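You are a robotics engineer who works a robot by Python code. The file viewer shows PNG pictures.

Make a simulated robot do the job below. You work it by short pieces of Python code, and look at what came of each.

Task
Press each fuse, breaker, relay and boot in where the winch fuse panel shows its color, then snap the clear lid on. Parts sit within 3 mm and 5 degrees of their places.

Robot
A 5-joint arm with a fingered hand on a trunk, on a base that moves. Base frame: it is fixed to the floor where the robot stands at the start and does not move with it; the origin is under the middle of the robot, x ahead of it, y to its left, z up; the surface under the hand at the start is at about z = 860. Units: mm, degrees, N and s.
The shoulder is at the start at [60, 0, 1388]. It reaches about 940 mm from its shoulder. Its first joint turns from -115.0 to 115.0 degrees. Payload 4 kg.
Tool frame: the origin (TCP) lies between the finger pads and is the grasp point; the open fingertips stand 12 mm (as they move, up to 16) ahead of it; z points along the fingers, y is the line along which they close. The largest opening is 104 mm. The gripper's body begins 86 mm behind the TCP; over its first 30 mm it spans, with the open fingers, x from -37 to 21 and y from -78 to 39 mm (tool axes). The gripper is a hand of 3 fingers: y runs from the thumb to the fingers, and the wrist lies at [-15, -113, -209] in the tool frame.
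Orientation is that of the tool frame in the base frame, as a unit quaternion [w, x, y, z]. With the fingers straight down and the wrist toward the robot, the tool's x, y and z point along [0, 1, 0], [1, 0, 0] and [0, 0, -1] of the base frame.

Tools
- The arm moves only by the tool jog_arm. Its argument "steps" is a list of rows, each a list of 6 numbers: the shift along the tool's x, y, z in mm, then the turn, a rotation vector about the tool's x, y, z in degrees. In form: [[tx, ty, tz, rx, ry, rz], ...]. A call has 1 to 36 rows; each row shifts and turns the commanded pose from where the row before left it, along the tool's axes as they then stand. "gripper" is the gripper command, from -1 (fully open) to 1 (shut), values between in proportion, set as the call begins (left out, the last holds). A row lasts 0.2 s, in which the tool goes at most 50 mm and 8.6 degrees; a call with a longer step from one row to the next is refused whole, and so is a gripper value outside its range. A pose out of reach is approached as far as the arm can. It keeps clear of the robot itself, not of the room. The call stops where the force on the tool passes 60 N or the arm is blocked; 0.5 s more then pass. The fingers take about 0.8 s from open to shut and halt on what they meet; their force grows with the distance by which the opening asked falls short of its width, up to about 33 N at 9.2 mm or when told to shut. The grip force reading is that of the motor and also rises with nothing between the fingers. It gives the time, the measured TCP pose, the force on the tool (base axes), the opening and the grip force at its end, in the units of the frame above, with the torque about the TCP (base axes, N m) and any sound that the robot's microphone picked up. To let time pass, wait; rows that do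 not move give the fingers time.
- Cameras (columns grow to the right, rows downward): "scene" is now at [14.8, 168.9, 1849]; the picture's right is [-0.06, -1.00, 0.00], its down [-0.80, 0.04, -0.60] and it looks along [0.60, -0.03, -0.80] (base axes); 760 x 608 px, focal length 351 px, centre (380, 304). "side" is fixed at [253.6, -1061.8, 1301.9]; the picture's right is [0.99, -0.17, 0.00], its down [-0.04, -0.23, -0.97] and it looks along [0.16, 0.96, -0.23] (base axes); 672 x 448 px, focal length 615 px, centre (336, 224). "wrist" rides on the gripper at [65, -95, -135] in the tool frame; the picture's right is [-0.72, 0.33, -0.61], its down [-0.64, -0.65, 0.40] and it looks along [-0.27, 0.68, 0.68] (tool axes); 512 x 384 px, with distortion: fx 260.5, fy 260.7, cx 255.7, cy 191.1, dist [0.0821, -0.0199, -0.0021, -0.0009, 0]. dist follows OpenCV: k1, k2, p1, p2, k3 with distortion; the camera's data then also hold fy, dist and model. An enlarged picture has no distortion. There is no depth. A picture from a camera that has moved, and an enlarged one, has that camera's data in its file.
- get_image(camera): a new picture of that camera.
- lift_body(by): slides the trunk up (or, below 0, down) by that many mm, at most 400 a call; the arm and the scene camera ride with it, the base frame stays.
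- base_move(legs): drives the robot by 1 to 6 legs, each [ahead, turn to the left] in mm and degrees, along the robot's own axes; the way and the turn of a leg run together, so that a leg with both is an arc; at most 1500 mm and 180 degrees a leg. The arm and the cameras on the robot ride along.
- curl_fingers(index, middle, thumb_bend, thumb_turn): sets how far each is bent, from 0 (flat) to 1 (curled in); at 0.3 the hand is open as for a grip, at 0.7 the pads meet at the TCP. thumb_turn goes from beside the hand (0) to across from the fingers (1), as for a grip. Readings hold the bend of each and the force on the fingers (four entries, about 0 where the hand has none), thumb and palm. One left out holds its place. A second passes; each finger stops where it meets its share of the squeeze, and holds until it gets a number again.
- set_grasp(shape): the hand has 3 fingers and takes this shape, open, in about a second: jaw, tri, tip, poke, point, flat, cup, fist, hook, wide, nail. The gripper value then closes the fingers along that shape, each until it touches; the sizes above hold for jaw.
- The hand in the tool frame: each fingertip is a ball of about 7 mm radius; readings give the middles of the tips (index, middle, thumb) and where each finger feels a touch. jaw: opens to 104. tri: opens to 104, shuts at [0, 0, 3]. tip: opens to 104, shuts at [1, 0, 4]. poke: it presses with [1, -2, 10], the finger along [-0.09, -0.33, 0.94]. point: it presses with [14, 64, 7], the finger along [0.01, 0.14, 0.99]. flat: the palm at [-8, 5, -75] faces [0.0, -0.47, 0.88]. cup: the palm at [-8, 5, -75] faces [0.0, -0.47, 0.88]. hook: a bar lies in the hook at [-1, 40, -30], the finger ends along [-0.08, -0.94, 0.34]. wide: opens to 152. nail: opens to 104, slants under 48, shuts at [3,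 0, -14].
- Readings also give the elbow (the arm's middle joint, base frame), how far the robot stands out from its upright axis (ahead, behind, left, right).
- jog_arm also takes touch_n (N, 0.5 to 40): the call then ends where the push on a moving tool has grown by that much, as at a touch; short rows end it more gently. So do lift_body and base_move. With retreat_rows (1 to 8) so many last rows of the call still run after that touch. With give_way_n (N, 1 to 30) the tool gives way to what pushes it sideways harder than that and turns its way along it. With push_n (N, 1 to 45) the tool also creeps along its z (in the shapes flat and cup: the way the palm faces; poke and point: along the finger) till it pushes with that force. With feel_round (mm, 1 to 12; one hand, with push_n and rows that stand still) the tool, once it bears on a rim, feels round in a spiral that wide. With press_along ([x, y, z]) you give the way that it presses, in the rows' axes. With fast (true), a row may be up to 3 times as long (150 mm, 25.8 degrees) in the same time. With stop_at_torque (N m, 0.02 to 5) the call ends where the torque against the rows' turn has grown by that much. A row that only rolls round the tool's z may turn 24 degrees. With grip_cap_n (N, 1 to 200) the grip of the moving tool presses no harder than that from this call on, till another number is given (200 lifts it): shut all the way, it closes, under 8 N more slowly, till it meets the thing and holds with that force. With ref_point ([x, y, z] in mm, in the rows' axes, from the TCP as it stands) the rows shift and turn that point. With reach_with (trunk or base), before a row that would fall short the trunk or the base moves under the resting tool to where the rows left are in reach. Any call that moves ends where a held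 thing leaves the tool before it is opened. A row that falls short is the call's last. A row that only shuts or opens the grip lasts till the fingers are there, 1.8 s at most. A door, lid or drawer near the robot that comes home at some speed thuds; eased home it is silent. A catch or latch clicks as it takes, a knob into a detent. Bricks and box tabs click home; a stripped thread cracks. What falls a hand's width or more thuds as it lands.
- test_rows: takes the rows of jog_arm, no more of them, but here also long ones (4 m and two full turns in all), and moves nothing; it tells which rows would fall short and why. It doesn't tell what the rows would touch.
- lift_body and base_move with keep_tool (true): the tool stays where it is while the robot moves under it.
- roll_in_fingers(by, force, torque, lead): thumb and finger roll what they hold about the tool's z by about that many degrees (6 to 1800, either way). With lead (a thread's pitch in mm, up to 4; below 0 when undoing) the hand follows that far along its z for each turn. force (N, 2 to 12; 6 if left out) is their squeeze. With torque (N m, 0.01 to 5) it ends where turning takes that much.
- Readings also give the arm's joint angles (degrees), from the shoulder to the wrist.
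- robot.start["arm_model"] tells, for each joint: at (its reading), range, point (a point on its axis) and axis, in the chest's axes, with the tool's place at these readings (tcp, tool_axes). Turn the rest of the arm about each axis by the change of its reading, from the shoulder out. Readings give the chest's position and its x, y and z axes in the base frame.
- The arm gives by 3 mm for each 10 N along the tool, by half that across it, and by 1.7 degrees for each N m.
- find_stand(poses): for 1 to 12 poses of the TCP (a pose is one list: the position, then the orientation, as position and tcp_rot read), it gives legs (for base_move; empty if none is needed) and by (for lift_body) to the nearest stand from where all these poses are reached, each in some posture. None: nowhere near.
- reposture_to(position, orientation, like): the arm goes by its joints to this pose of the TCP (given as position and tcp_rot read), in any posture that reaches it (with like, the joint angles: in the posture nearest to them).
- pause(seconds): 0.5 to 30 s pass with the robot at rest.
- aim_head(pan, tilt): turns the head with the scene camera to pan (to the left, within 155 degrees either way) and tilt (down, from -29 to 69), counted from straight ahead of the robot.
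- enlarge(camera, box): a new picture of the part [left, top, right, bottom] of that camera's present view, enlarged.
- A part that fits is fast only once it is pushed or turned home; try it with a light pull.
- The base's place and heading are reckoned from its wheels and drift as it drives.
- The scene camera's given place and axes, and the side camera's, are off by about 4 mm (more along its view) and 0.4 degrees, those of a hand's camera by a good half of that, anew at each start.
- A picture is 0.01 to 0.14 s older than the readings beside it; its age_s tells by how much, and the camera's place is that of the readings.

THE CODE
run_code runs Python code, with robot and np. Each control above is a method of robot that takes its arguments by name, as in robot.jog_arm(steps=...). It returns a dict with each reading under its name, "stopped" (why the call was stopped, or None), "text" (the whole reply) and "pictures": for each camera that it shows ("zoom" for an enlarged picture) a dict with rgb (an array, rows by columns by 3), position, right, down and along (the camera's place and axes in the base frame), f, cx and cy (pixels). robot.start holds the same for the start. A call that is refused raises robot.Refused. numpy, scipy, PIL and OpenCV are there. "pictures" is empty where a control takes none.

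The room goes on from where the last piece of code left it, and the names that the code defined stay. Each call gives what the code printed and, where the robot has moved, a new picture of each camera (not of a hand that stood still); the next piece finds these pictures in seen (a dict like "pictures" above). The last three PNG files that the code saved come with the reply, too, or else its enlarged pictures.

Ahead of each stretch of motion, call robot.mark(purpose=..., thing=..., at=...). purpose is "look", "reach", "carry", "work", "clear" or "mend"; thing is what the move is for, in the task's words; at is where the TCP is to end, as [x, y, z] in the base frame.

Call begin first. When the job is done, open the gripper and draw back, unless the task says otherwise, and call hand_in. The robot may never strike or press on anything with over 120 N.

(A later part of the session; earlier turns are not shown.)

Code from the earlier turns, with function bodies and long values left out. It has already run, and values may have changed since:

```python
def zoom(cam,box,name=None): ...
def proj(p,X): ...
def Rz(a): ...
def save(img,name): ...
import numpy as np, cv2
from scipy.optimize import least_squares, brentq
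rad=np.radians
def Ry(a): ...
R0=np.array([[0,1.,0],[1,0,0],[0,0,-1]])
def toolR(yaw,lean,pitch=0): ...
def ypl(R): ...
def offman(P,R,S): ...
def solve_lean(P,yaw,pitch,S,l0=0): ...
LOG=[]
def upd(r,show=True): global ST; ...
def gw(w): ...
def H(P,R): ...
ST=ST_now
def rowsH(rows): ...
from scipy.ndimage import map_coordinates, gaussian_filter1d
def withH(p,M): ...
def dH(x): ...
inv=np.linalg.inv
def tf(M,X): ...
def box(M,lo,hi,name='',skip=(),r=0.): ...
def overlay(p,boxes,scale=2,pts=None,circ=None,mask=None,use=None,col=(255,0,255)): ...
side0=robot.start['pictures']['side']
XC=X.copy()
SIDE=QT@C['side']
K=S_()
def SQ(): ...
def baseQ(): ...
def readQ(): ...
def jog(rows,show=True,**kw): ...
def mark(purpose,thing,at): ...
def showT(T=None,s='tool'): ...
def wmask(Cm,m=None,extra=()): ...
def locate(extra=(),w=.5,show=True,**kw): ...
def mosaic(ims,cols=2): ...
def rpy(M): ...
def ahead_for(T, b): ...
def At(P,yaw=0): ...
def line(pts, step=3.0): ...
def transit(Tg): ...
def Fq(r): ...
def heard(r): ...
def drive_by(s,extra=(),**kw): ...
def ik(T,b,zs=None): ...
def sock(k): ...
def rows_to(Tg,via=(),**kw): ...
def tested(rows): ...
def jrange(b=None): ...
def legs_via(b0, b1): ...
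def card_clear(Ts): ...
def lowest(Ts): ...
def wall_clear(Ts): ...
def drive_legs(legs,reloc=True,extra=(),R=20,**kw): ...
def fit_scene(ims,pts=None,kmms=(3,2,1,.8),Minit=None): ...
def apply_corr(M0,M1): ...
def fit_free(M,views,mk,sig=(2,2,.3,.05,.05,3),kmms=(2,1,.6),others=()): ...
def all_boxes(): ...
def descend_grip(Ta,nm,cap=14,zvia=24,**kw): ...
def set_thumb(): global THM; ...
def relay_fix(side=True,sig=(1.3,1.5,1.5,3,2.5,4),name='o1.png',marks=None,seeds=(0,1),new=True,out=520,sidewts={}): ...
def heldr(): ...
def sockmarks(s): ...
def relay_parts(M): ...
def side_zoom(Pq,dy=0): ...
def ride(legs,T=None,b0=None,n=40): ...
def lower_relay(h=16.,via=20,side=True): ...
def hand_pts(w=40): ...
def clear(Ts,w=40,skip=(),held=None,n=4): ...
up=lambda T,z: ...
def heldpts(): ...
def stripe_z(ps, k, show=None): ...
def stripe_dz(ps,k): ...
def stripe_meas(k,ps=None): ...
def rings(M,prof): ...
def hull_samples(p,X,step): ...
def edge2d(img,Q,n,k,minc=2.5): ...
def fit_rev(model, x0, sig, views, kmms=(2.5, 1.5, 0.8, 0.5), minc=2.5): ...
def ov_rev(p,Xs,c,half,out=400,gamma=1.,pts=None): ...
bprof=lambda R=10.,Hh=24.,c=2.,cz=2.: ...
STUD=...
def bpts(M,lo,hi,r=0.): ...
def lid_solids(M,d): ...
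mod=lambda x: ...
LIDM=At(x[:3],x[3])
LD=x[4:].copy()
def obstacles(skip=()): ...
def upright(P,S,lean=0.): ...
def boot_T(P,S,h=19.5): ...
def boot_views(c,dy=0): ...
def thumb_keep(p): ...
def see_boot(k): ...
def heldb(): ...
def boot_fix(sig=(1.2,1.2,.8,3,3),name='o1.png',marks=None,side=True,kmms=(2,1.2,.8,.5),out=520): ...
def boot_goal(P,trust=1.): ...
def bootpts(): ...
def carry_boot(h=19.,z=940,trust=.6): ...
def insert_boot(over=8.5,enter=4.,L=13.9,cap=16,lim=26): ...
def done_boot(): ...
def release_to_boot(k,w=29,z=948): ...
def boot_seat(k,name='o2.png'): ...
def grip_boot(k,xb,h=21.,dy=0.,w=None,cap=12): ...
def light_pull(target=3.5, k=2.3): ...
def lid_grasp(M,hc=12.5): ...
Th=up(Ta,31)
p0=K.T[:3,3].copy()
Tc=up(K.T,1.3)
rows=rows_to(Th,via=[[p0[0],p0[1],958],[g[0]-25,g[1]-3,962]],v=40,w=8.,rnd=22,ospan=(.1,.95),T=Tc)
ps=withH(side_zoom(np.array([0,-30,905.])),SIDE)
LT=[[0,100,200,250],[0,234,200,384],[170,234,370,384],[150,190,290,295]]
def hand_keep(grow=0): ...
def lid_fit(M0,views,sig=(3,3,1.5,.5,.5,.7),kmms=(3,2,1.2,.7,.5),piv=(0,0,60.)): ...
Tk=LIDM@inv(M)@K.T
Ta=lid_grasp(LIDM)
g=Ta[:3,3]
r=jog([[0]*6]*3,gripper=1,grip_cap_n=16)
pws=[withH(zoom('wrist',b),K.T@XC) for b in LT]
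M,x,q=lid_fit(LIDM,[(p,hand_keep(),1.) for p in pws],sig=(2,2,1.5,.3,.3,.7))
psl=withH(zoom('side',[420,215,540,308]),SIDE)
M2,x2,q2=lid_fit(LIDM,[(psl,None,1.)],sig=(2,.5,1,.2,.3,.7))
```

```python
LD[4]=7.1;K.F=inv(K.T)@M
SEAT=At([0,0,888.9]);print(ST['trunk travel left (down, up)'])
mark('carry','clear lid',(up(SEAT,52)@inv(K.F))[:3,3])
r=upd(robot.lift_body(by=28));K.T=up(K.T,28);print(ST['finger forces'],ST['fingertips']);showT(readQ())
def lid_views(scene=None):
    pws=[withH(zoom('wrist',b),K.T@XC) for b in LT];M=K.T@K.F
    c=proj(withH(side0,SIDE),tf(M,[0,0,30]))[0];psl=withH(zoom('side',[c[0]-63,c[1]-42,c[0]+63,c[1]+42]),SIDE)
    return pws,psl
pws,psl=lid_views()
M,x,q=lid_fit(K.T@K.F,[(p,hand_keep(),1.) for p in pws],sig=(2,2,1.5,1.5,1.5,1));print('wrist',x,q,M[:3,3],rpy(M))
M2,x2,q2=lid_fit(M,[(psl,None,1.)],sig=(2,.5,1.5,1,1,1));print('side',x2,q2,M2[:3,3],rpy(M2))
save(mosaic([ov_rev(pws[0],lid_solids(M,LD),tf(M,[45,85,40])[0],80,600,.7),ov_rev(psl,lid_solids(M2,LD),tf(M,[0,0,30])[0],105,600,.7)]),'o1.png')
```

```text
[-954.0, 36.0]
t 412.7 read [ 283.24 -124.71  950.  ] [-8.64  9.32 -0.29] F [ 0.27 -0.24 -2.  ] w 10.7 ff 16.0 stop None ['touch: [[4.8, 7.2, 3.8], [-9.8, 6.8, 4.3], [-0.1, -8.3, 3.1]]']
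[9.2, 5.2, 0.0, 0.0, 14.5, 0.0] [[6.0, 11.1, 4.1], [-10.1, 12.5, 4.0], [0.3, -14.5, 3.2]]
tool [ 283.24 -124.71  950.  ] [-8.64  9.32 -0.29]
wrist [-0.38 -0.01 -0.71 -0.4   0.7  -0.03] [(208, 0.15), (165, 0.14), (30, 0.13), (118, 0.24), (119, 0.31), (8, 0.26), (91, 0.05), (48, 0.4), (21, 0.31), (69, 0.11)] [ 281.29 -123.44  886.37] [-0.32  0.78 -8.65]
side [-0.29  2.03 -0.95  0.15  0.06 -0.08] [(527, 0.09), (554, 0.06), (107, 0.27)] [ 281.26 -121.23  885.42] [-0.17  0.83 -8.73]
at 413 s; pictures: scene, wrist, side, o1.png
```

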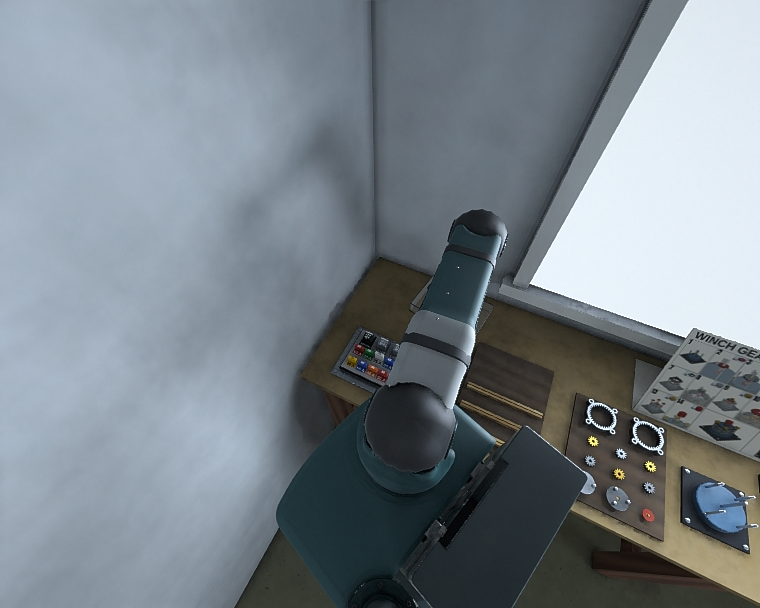

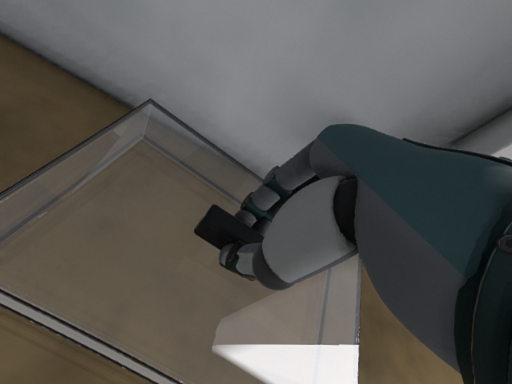

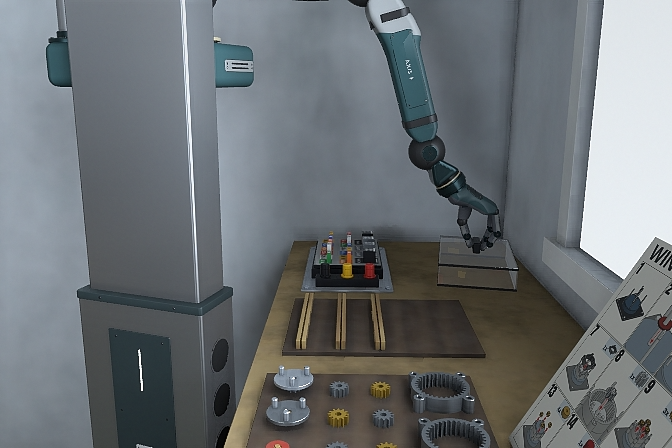

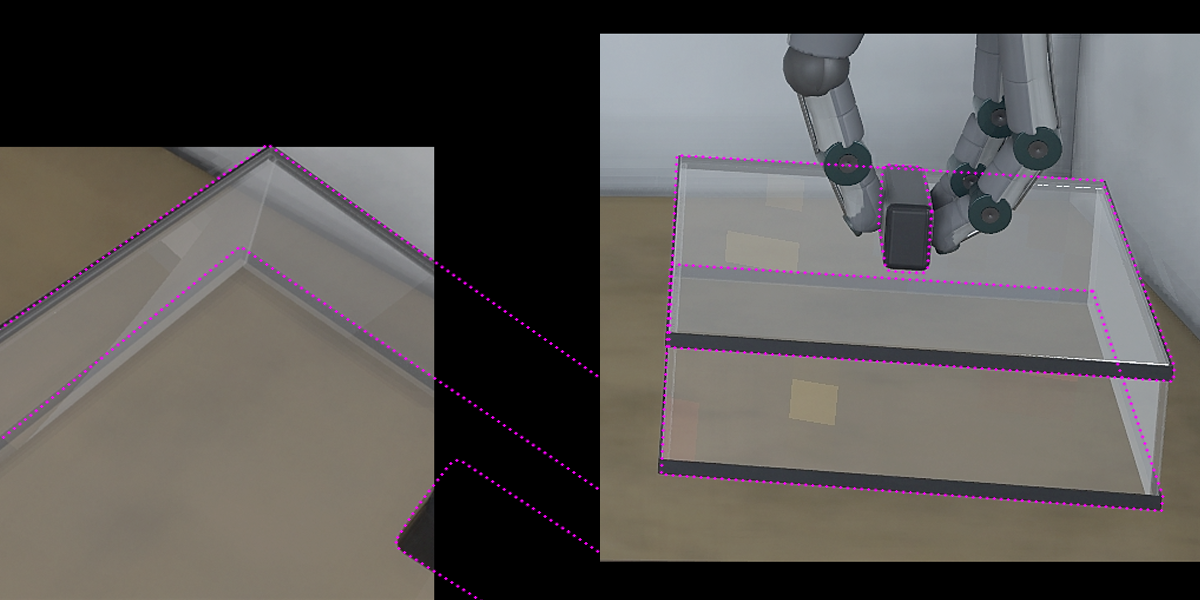

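```python
K.F=inv(K.T)@M
def lidpts(): 
    e=[(a,b) for a in(-79,79) for b in np.linspace(-120,120,41)]+[(a,b) for b in(-120,120) for a in np.linspace(-79,79,27)]
    return np.array([[*tf(K.F,[a,b,0])[0],0.] for a,b in e])
Th=up(SEAT,55)@inv(K.F);Tn,s,b1=transit(Th);print(s,b1,ik(Th,b1),ik(SEAT@inv(K.F),b1));p0=K.T[:3,3].copy()
rows=rows_to(Tn,via=[[p0[0]-25,p0[1],Tn[2,3]+2]],v=30,w=5,rnd=45);print(len(rows),jrange(),clear(K.poses,12,skip=('lid',),held=lidpts()))
Ts,_=ride([[s,0]],Tn);print(clear(Ts,12,skip=('lid',),held=lidpts()));t=tested(rows);print(t);assert t.startswith('every')
jog(rows);print(ST['finger forces'],ST['joint angles'],ST['trunk travel left (down, up)'])
pws,psl=lid_views()
M,x,q=lid_fit(K.T@K.F,[(p,hand_keep(),1.) for p in pws],sig=(1,1,1,1,1,.7),kmms=(2,1.2,.7,.5));print('wrist',x,q,M[:3,3],rpy(M))
M2,x2,q2=lid_fit(M,[(psl,None,1.)],sig=(3,1,2,1,1,1));print('side',x2,q2,M2[:3,3],rpy(M2))
save(mosaic([ov_rev(pws[0],lid_solids(M,LD),tf(M,[45,85,40])[0],80,600,.7),ov_rev(psl,lid_solids(M2,LD),tf(M,[0,0,15])[0],105,600,.7)]),'o1.png')
```

```text
102.50634832273676 [-294.99 -142.95   71.67] [ 59.3   74.22 140.57 -73.6   15.58 304.8    0.  ] [ 59.3   83.93 131.71 -74.46  15.58 352.29   0.  ]
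14 [[ 59.3   66.26  83.76 -73.6   15.23 304.8    0.  ]
 [ 68.23  80.49 140.57 -22.24  15.58 566.66   0.  ]] [('placed[4, 18]', 16.1), ('placed[-42, -54]', 17.1), ('placed[50, -81]', 23.1), ('placed[50, -27]', 23.1)]
[('placed[4, 18]', 16.1), ('placed[50, -81]', 23.1), ('placed[50, -27]', 23.1), ('placed[50, 81]', 23.1)]
every row is in reach
t 416.5 read [ -32.13  -97.26 1008.2 ] [ 0.09  9.8  -1.26] F [-0.27 -0.17 -1.9 ] w 10.6 ff 16.4 stop None ['touch: [[4.6, 7.0, 4.3], [-10.8, 7.1, 4.2], [0.1, -9.1, 3.3]]']
[9.5, 5.3, 0.0, 0.0, 14.5, 0.0] [59.2, 74.7, 0.0, 140.3, 0.0, -74.2, 15.5] [-982.0, 8.0]
wrist [-0.27 -0.19 -0.35  0.15  0.03 -0.02] [(175, 0.21), (185, 0.21), (31, 0.1), (137, 0.2), (130, 0.2), (9, 0.03), (89, 0.04), (101, 0.1), (22, 0.06), (62, 0.16)] [-32.54 -97.34 943.55] [ 0.15  0.03 -0.01]
side [-2.13  4.35 -1.57 -1.78 -2.93 -0.21] [(284, 0.36), (262, 0.33), (107, 0.37)] [-31.6  -94.85 942.09] [-1.62 -2.9  -0.23]
at 417 s; pictures: scene, wrist, side, o1.png
```

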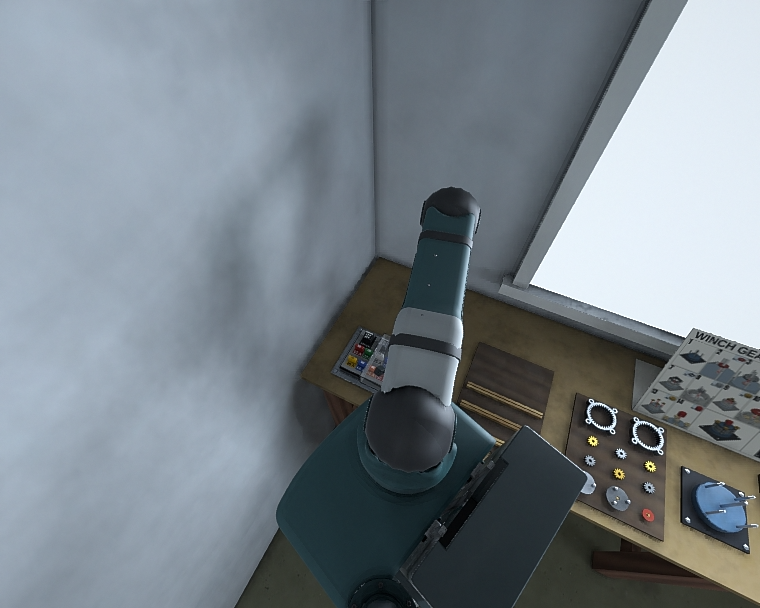

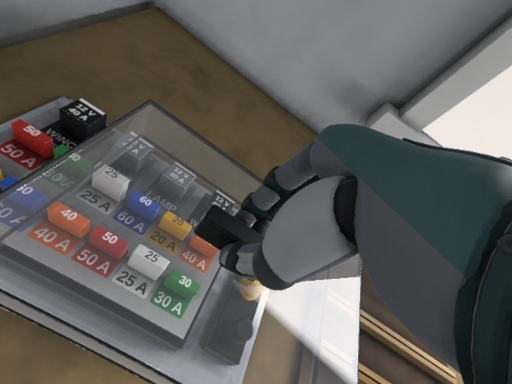

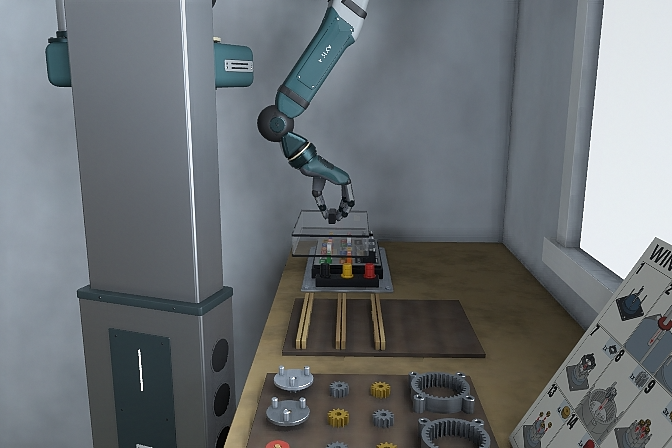

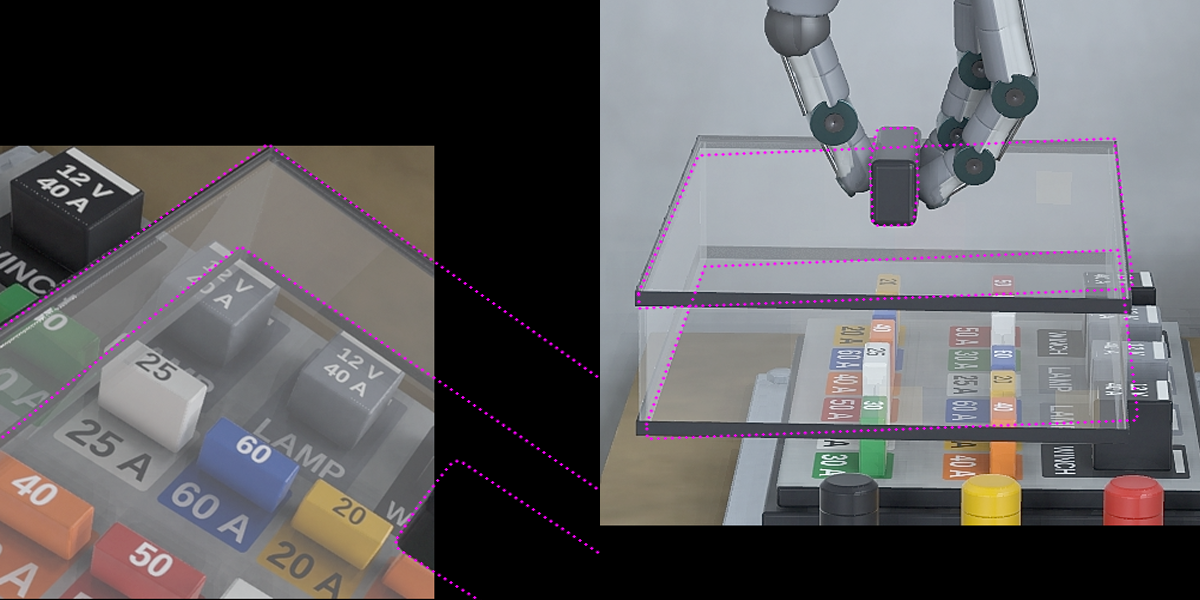

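```python
K.F=inv(K.T)@M
def heldl(): return [box(K.F,[-8,-31,48],[8,31,73])]
locate(heldl(),kmms=(4,2.5,1.2,.6),w=1.)
def lid_measure(name='o1.png',sig=(.7,.7,.7,.5,.5,.4),ks=(1.5,1.,.7,.5),extra=()):
    pws,psl=lid_views();M0=K.T@K.F
    Mw,xw,qw=lid_fit(M0,[(p,hand_keep(),1.) for p in pws],sig=sig,kmms=ks)
    Ms,xs,qs=lid_fit(M0,[(psl,None,1.)],sig=(1.5,.1,1.5,.5,.5,.5),kmms=ks)
    Mj,xj,qj=lid_fit(M0,[(p,hand_keep(),.6) for p in pws]+[(psl,None,1.)]+list(extra),sig=sig,kmms=ks)
    for n_,m,q in(('wrist',Mw,qw),('side ',Ms,qs),('both ',Mj,qj)): print(n_,m[:3,3],rpy(m),[a[1] for a in q])
    K.F=inv(K.T)@Mj;K.lv=(pws,psl)
    a=ov_rev(psl,lid_solids(Mj,LD),tf(Mj,[0,0,15])[0],100,1000,.7)[130:860]
    save(np.concatenate([a,mosaic([ov_rev(pws[0],lid_solids(Mj,LD),tf(Mj,[50,95,30])[0],55,500,.7),ov_rev(pws[1],lid_solids(Mj,LD),tf(Mj,[-65,85,25])[0],50,500,.7)])]),name)
    return Mj
M=lid_measure(ks=(2,1.2,.7,.5));print('drive',ahead_for(SEAT@inv(K.F),baseQ()),baseQ())
```

```text
fix [-0.63 -0.16 -1.59  0.   -0.26  0.22] (1625, 0.114, 0.75)
tool [ -31.51  -98.1  1007.73] [ 0.2   9.71 -1.03]
wrist [-33.05 -97.52 942.05] [ 0.18 -0.18  0.16] [0.18, 0.22, 0.08, 0.21, 0.24, 0.04, 0.05, 0.08, 0.04, 0.12]
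side  [-33.59 -97.82 942.9 ] [-0.16  0.09  0.3 ] [0.3, 0.25, 0.26]
both  [-33.13 -97.22 942.58] [ 0.17 -0.28  0.23] [0.17, 0.29, 0.09, 0.23, 0.3, 0.05, 0.21, 0.11, 0.11, 0.21, 0.41, 0.3, 0.21]
drive 105.21427179162234 [-326.82 -241.8    71.78]
at 417 s; pictures: o1.png
```

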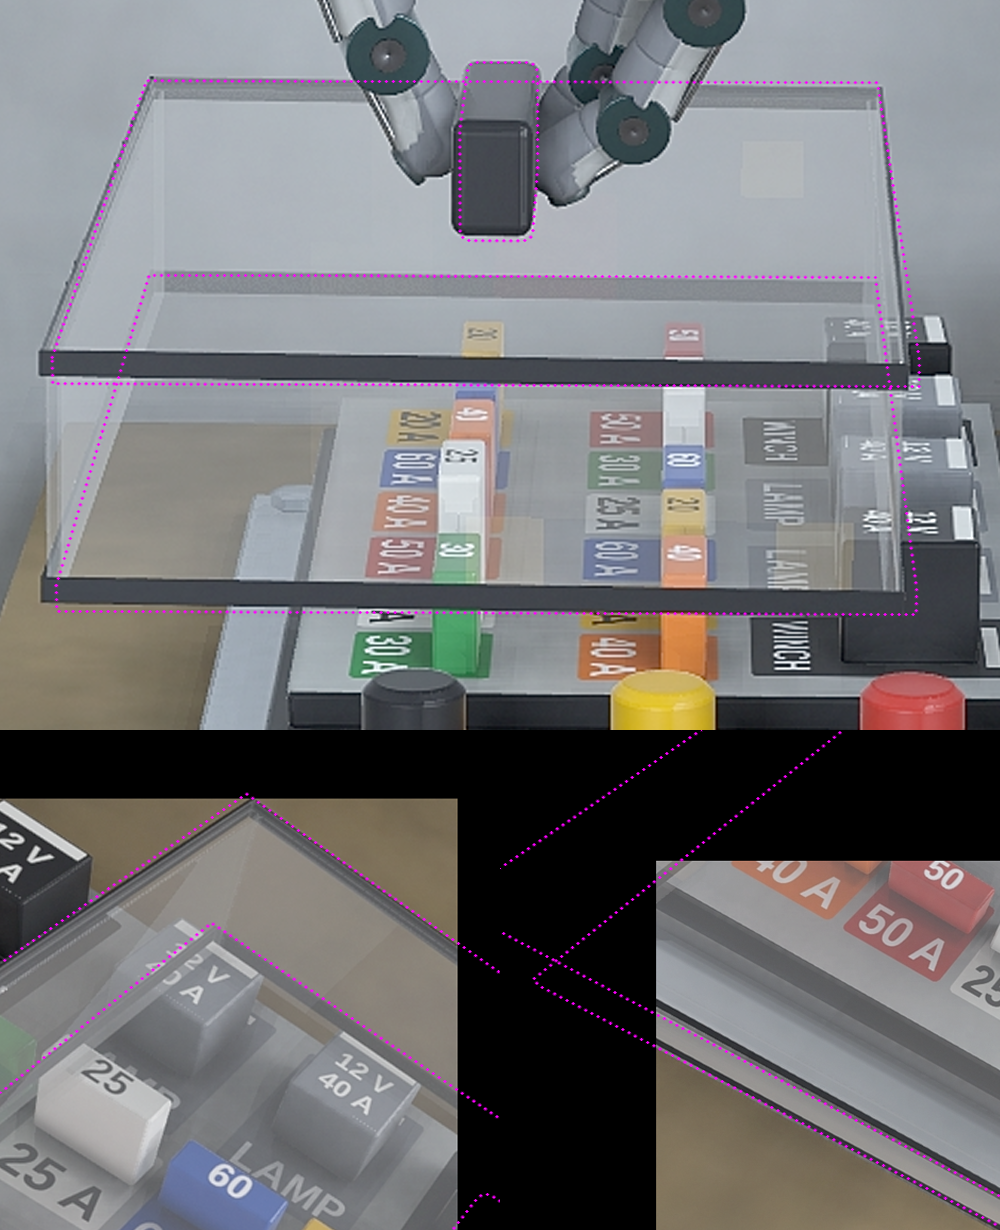

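```python
POL=[0]
def edge2d(img,Q,n,k,minc=2.5):
    s=np.arange(-k-2,k+2.01,.5);t=np.c_[-n[:,1],n[:,0]];a=np.array([-1.5,0,1.5])
    Gd=Q[:,None,None,:]+s[None,:,None,None]*n[:,None,None,:]+a[None,None,:,None]*t[:,None,None,:]-.5
    pr=np.stack([map_coordinates(img[...,c].astype(np.float32),[Gd[...,1],Gd[...,0]],order=1,mode='nearest').mean(2) for c in range(3)],-1)
    d=gaussian_filter1d(pr,2,axis=1,order=1,mode='nearest')*2
    g=np.maximum(d.sum(2)/np.sqrt(3),0) if POL[0] else np.linalg.norm(d,axis=2)
    pk=np.zeros_like(g,bool);pk[:,1:-1]=(g[:,1:-1]>=g[:,:-2])&(g[:,1:-1]>g[:,2:]);pk&=np.abs(s)[None]<=k
    sc=np.where(pk,np.minimum(g,60 if POL[0] else 25)*np.exp(-.5*(s/(.7*k))**2)[None],0);i=np.clip(sc.argmax(1),1,len(s)-2);r=np.arange(len(Q))
    den=g[r,i-1]-2*g[r,i]+g[r,i+1];off=np.where(den<-1e-6,.5*(g[r,i-1]-g[r,i+1])/np.minimum(den,-1e-6),0)
    return Q+(s[i]+.5*np.clip(off,-1,1))[:,None]*n,(sc.max(1)>0)&(g[r,i]>minc)
POL[0]=1
def lid_measure(name='o1.png',sig=(1.5,1.5,1.5,1,1,1),ks=(3,2,1.2,.7,.5),extra=(),new=True):
    pws,psl=lid_views() if new else K.lv;M0=K.T@K.F
    Ms,xs,qs=lid_fit(M0,[(psl,None,1.)],sig=(3,.03,3,1.5,1.5,1.5),kmms=ks)
    Mw,xw,qw=lid_fit(Ms,[(p,hand_keep(),1.) for p in pws],sig=sig,kmms=ks[1:])
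    Mj,xj,qj=lid_fit(Ms,[(p,hand_keep(),.5) for p in pws]+[(psl,None,1.)]+list(extra),sig=sig,kmms=ks[1:])
    for n_,m,q in(('wrist',Mw,qw),('side ',Ms,qs),('both ',Mj,qj)): print(n_,m[:3,3],rpy(m),[a[1] for a in q])
    K.F=inv(K.T)@Mj;K.lv=(pws,psl);K.Ms,K.Mw=Ms,Mw
    a=ov_rev(psl,lid_solids(Mj,LD),tf(Mj,[0,0,15])[0],100,1000,.7)[130:860]
    save(np.concatenate([a,mosaic([ov_rev(pws[0],lid_solids(Mj,LD),tf(Mj,[50,95,30])[0],55,500,.7),ov_rev(pws[1],lid_solids(Mj,LD),tf(Mj,[-65,60,25])[0],50,500,.7)])]),name)
    return Mj
M=lid_measure(ks=(4,3,2,1.2,.7,.5),new=False);print('drive',ahead_for(SEAT@inv(K.F),baseQ()),baseQ())
```

```text
wrist [-34.13 -97.26 942.69] [ 0.38  0.6  -0.49] [0.09, 0.06, 0.26, 0.04, 0.03, 0.26, 0.52, 0.12, 0.25, 0.15, 0.15]
side  [-34.02 -98.17 943.15] [-0.74  0.04 -0.75] [0.13, 0.22, 0.14]
both  [-34.18 -97.09 942.73] [ 0.1   0.35 -0.54] [0.05, 0.09, 0.16, 0.42, 0.27, 0.02, 0.27, 0.24, 0.03, 0.03, 0.17, 0.11, 0.09, 0.43]
drive 100.942138976997 [-326.82 -241.8    71.78]
at 417 s; pictures: o1.png
```

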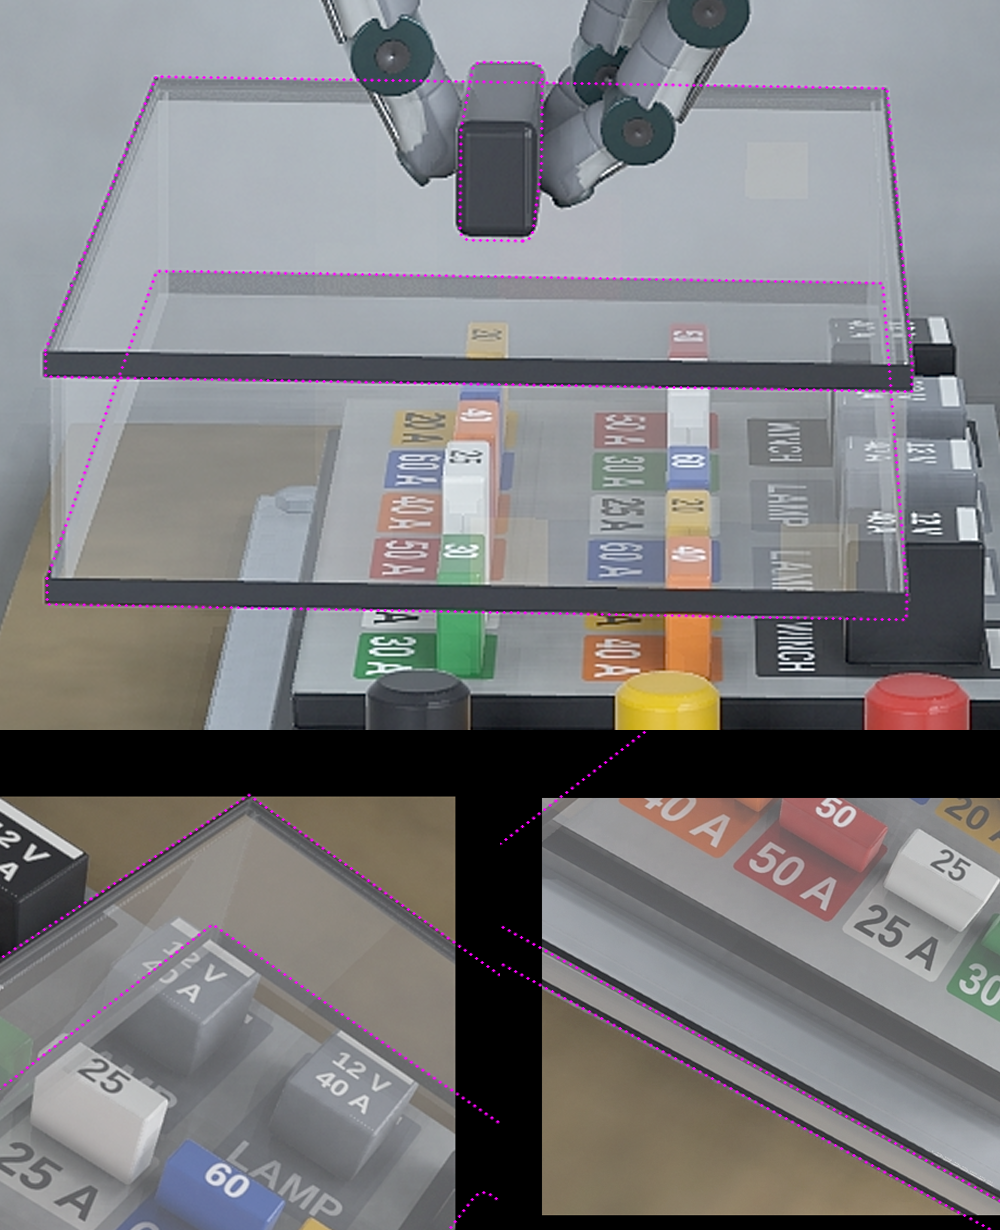

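```python
Ts,b1=ride([[101.5,0]]);print(clear(Ts,12,skip=('lid',),held=lidpts()),b1)
mark('carry','clear lid',Ts[-1][:3,3])
drive_by(102,heldl());print(ST['finger forces'])
M=lid_measure();print('drive',ahead_for(SEAT@inv(K.F),baseQ()),baseQ())
```

```text
[('placed[4, 18]', 14.9), ('placed[50, -81]', 21.4), ('placed[50, -27]', 21.4), ('placed[50, 27]', 21.5)] [-295.09 -145.39   71.78]
drove [102.   101.69 100.79] base [-296.24 -141.71   71.65] []
tool [   1.11    2.69 1007.13] [ 0.25  9.57 -1.12]
[9.4, 5.3, 0.0, 0.0, 14.5, 0.0]
wrist [ -0.95   3.47 942.12] [ 0.13  0.03 -0.03] [0.15, 0.16, 0.03, 0.21, 0.26, 0.01, 0.44, 0.13, 0.04, 0.09]
side  [ -1.73   3.83 942.29] [0.23 0.32 0.06] [0.13, 0.08, 0.52]
both  [ -1.52   3.21 942.43] [ 0.17  0.31 -0.31] [0.07, 0.1, 0.23, 0.19, 0.89, 0.07, 0.1, 0.36, 0.06, 0.04, 0.12, 0.12, 0.09, 0.5]
drive -1.4751600893681993 [-296.24 -141.71   71.65]
at 418 s; pictures: scene, wrist, side, o1.png
```

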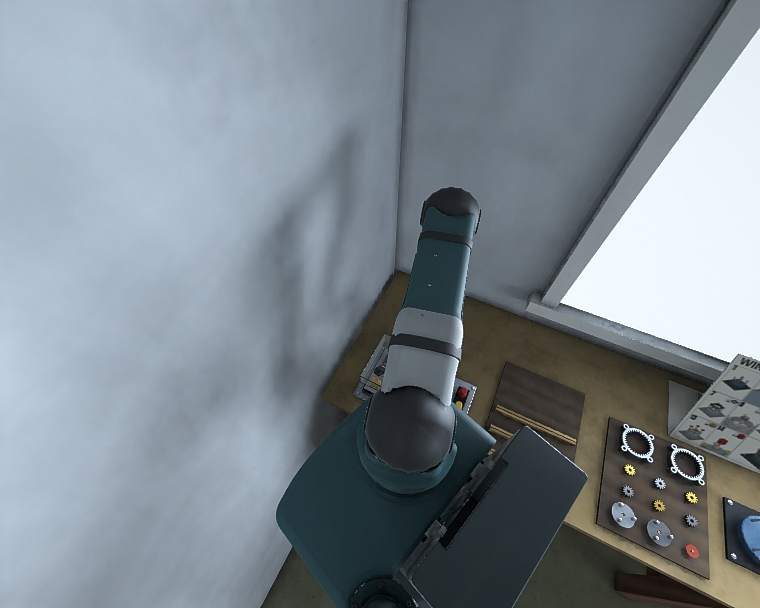

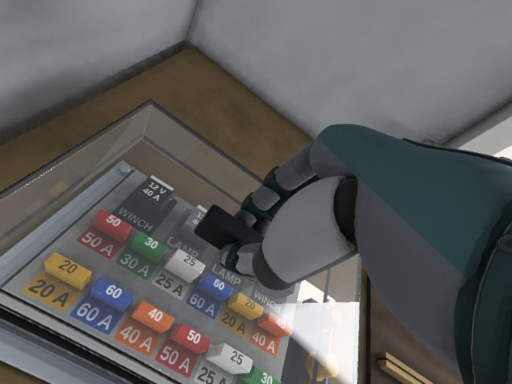

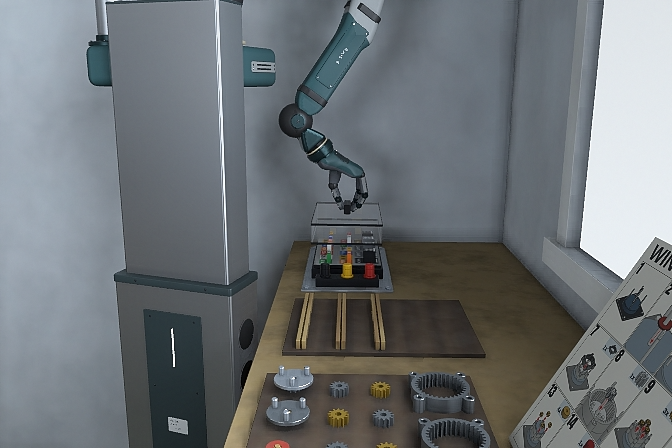

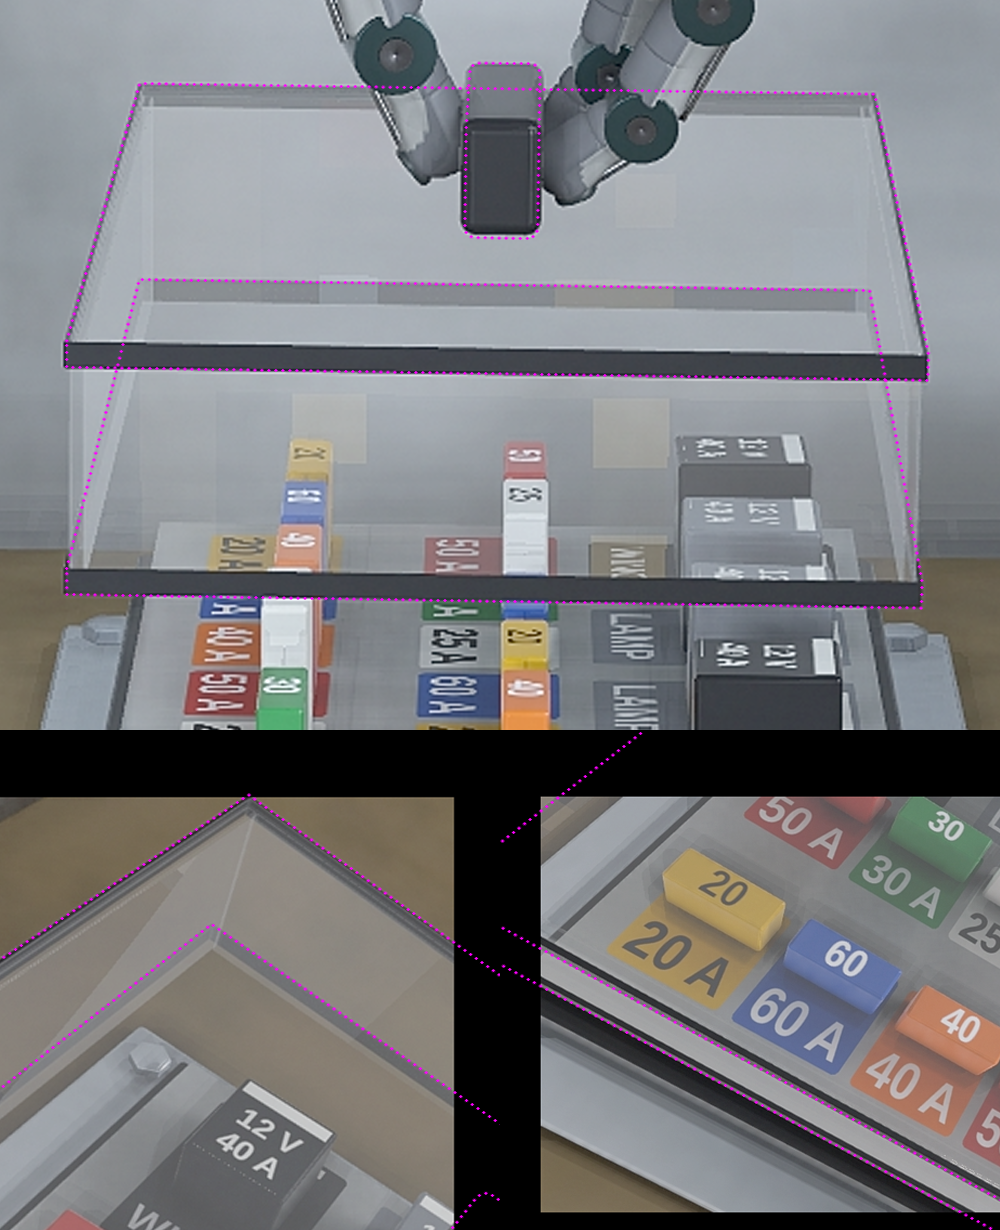

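```python
def lid_goal(P,wt=(.35,1,1)):
    S_=SQ()
    def mk(x): R=toolR(*x);return H(P-R@K.F[:3,3],R)
    def f(x): T=mk(x);return np.r_[rpy(T@K.F)*wt,20*offman(T[:3,3],T[:3,:3],S_)]
    return mk(least_squares(f,np.array(ypl(K.T[:3,:3]))).x)
K.F=K.F@dH([-.05,.15,0,0,0,.15])
Tg=lid_goal(np.array([0,0,900.]));print(rpy(Tg@K.F));g=Tg[:3,3];mark('carry','clear lid',g)
jog(rows_to(Tg,via=[g+[0,0,30]],v=12,w=3,rnd=10,ospan=(0,.6)));print(ST['finger forces'])
locate(heldl(),kmms=(2.5,1.2,.6),w=1.)
M=lid_measure(ks=(2,1.5,1.,.7,.5))
```

```text
[-0.08 -0.   -0.01]
t 419.6 read [  2.41  -0.9  966.8 ] [-0.16  9.46 -1.13] F [ 1.09  0.58 -2.8 ] w 10.6 ff 15.8 stop None ['touch: [[5.2, 7.3, 3.9], [-9.5, 7.3, 3.7], [0.0, -8.8, 3.1]]']
[9.3, 5.2, 0.1, 0.0, 14.6, 0.1]
fix [-0.77 -0.51  1.02  0.34  0.27 -0.17] (1248, 0.14, 0.78)
tool [  1.56  -0.9  965.73] [ 0.11  9.49 -1.2 ]
wrist [ -0.4   -0.8  900.61] [0.17 0.01 0.09] [0.13, 0.17, 0.08, 0.24, 0.24, 0.06, 0.26, 0.22, 0.08, 0.07, 0.18]
side  [ -1.06  -0.42 900.97] [-0.02  0.43 -0.03] [0.13, 0.12, 0.28]
both  [ -0.75  -0.47 901.  ] [-0.03  0.27 -0.05] [0.19, 0.23, 0.17, 0.22, 0.17, 0.18, 0.07, 0.32, 0.19, 0.14, 0.17, 0.15, 0.15, 0.3]
at 420 s; pictures: scene, wrist, side, o1.png
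```

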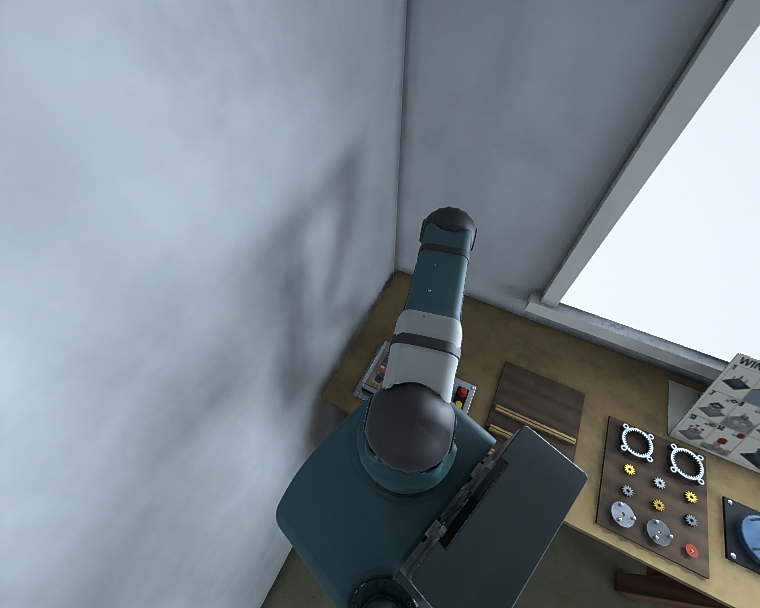

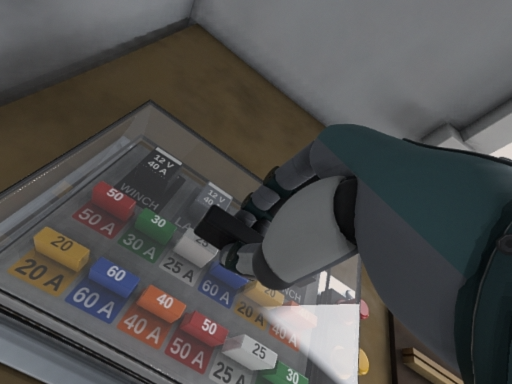

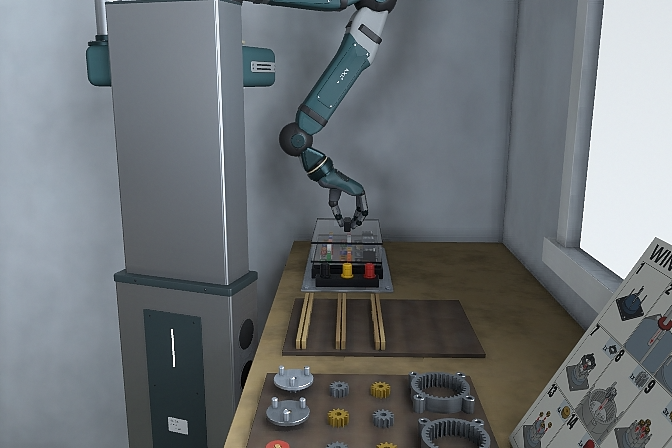

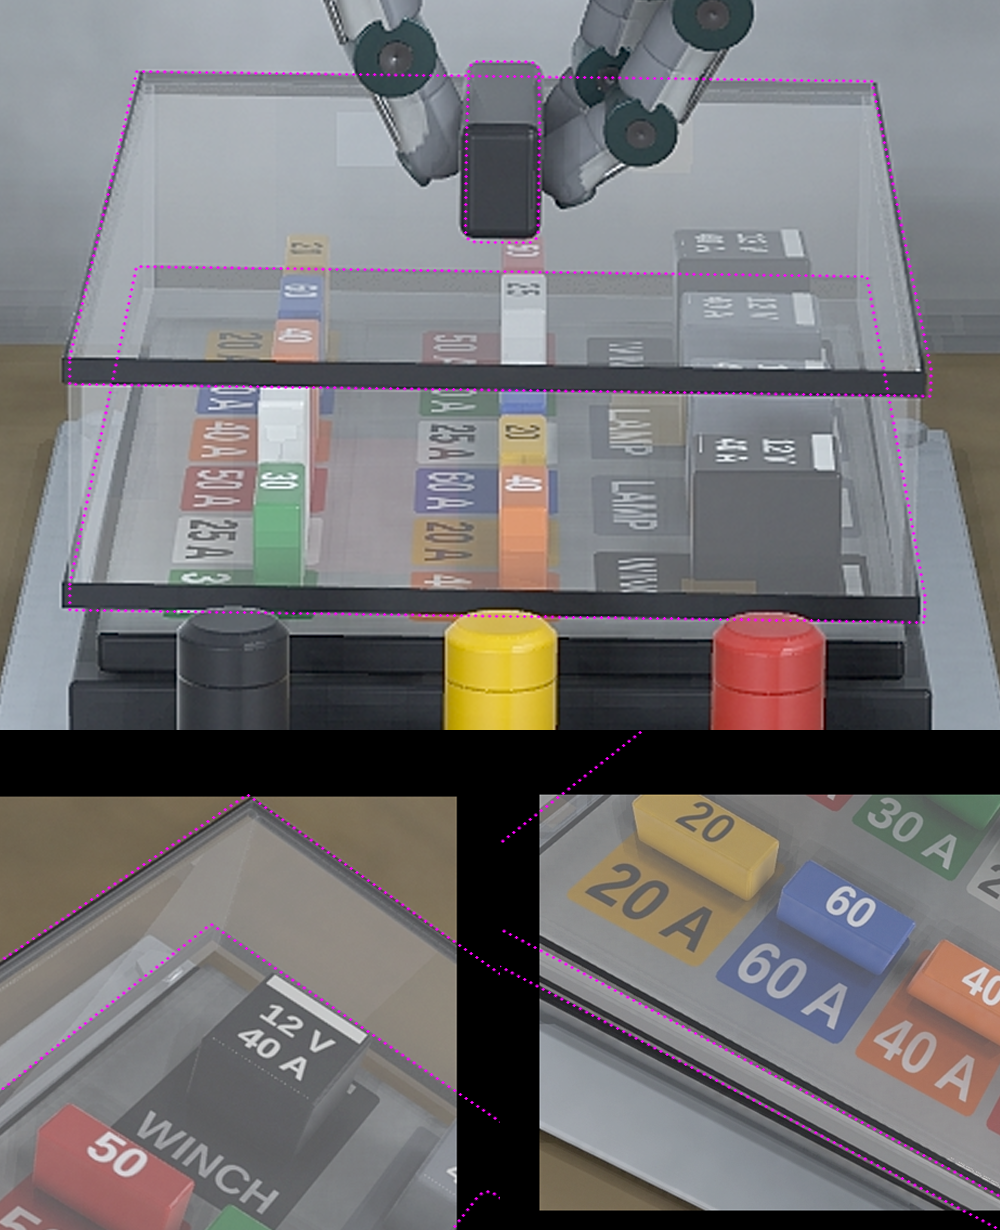

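```python
M=H([-1.2,-.6,901.1],Rz(rad(-.25))@Ry(rad(.3)));K.F=inv(K.T)@M
T1=lid_goal(np.array([0,0,898.]));print(rpy(T1@K.F));xy=T1[:2,3].copy();zs=T1[2,3]-(898-888.9);K.zs=zs;mark('work','clear lid',[*xy,zs])
rows=rows_to(T1,v=2.5,w=2.,nmin=1);rows=[[float(a) for a in np.round(np.sum(rows,0),4)]];Tk=K.T.copy();K.T=Tk@rowsH(rows);rows+=line([[*xy,zs-1.]],2.)+[[0]*6]*2;K.T=Tk
r=jog(rows,touch_n=8);print(Fq(r),heard(r),ST['torque'],ST['finger forces'])
K.T=readQ();locate(heldl(),kmms=(2.5,1.2,.6),w=.5)
M=lid_measure(ks=(3,2,1.2,.7,.5))
```

```text
[0.24 0.01 0.02]
t 421.6 read [  2.22  -2.28 953.9 ] [ 0.79  9.2  -1.87] F [-0.93  2.04  3.4 ] w 10.6 ff 15.5 stop None ['mean force: [-1.12, 2.49, 4.49]', 'touch: [[4.9, 7.5, 3.6], [-10.0, 6.1, 4.4], [-0.1, -9.0, 3.2]]']
[-1.69  2.14  4.49] [] [0.01, 0.0, 0.03] [9.6, 5.2, 0.1, 0.0, 15.9, 0.0]
fix [ 0.44  1.03 -0.66 -0.05  0.01 -0.22] (1161, 0.13, 0.78)
tool [  2.66  -1.25 953.24] [ 0.57  9.16 -1.85]
wrist [  0.71  -0.38 888.56] [ 0.19 -0.31  0.35] [0.12, 0.23, 0.19, 0.26, 0.18, 0.03, 0.31, 0.03, 0.02, 0.26, 0.23]
side  [  0.01  -1.06 889.05] [-0.06  0.29  0.29] [0.25, 0.21, 0.27]
both  [  0.06  -0.3  888.79] [0.01 0.38 0.48] [0.17, 0.22, 0.03, 0.26, 0, 0.01, 0.29, 0.07, 0.04, 0.41, 0.09, 0.16, 0.43, 0.18]
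at 422 s; pictures: scene, wrist, side, o1.png
```

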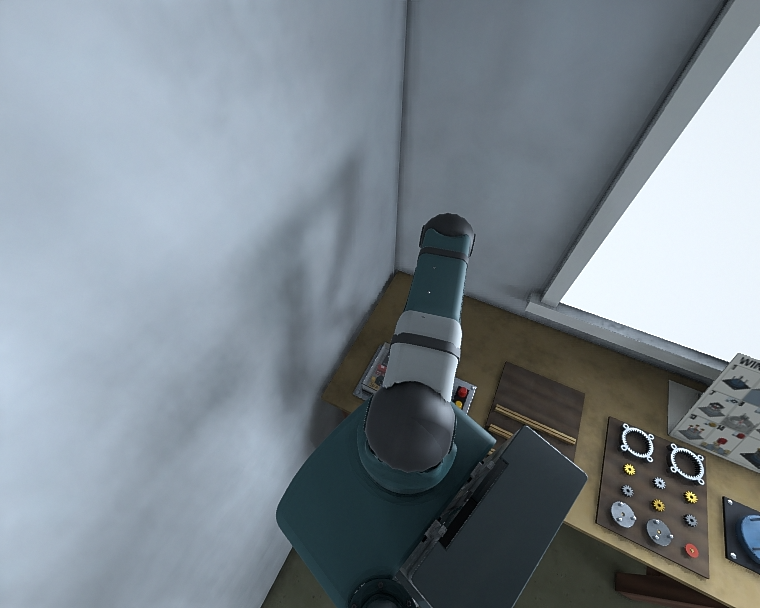

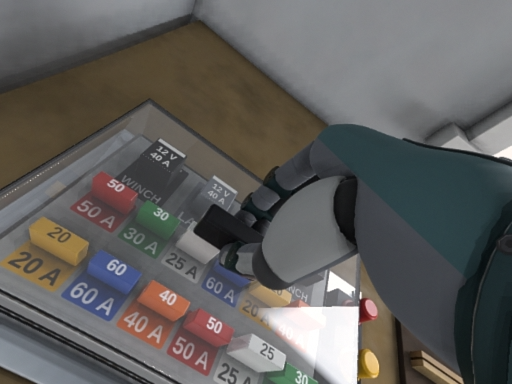

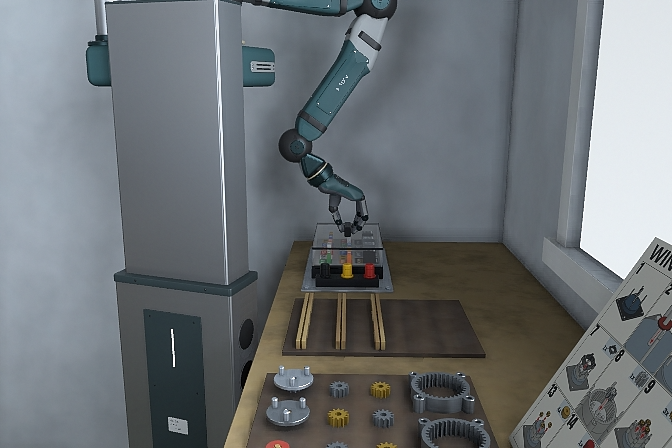

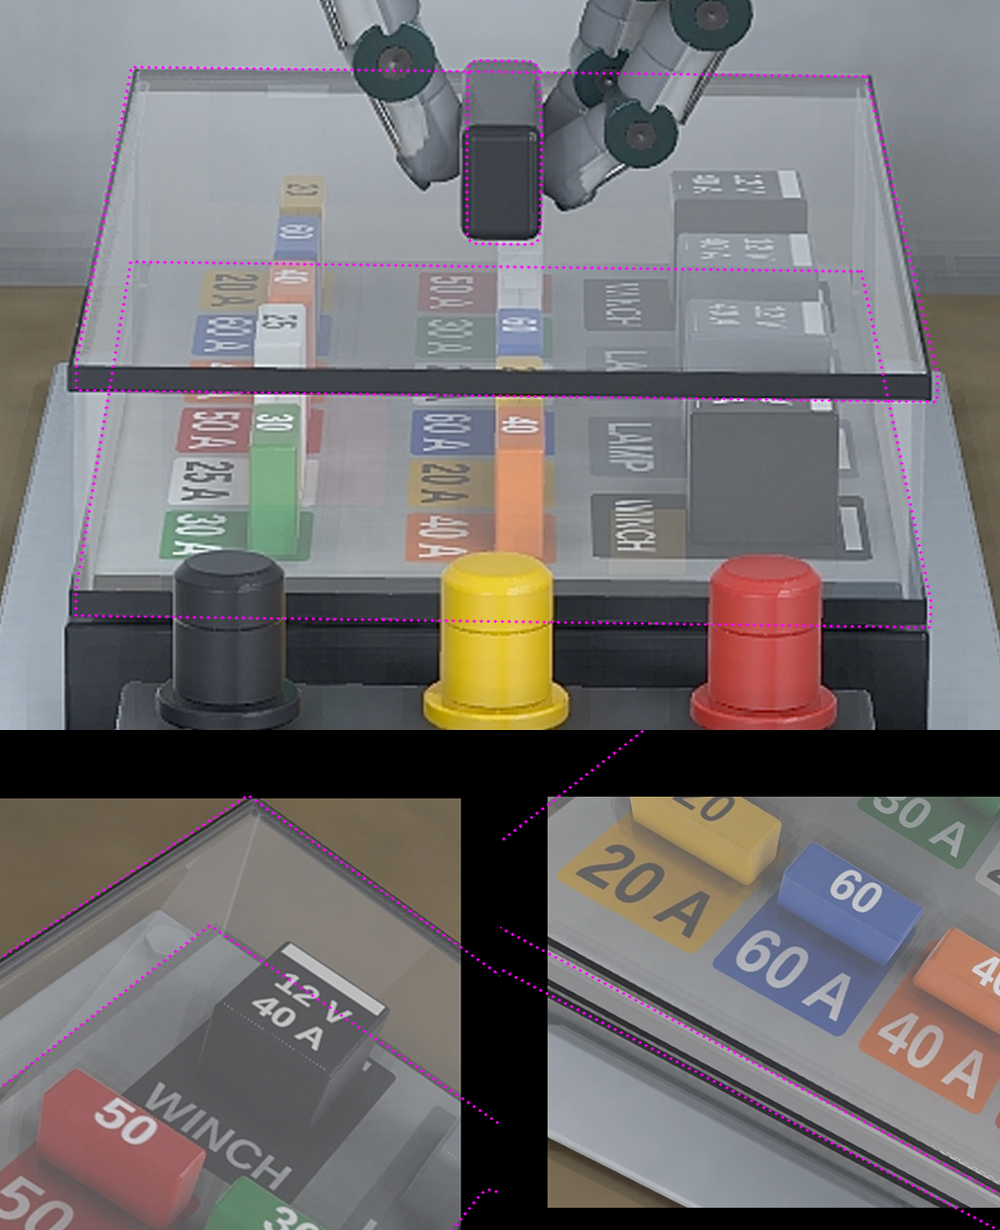

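```python
p0=K.T[:3,3].copy();mark('work','clear lid',p0-[0,0,1])
r=jog(line([p0+[-.2,.3,-9]],2.)+[[0]*6]*2,touch_n=32,gripper=1,grip_cap_n=20);print(Fq(r),heard(r),ST['torque'],ST['finger forces'],ST['fingertips'])
K.T=readQ()
```

```text
t 423.2 read [  1.1  -2.2 952.2] [ 0.56  9.41 -2.16] F [-0.7 -0.9 21.5] w 12.3 ff 20.4 stop None ['mean force: [-0.52, -0.47, 21.51]', 'touch: [[6.9, 6.9, 3.0], [-9.7, 7.5, 2.3], [0.7, -8.3, 2.2]]']
!! reading differs from reckoning by 8.171873388431958
[-0.39 -0.58 21.51] [] [0.0, 0.08, -0.02] [15.8, 8.1, 0.0, 0.1, 24.2, 0.0] [[6.3, 11.1, 4.2], [-10.1, 11.8, 3.1], [0.7, -13.6, 2.4]]
at 423 s; pictures: scene, wrist, side
```

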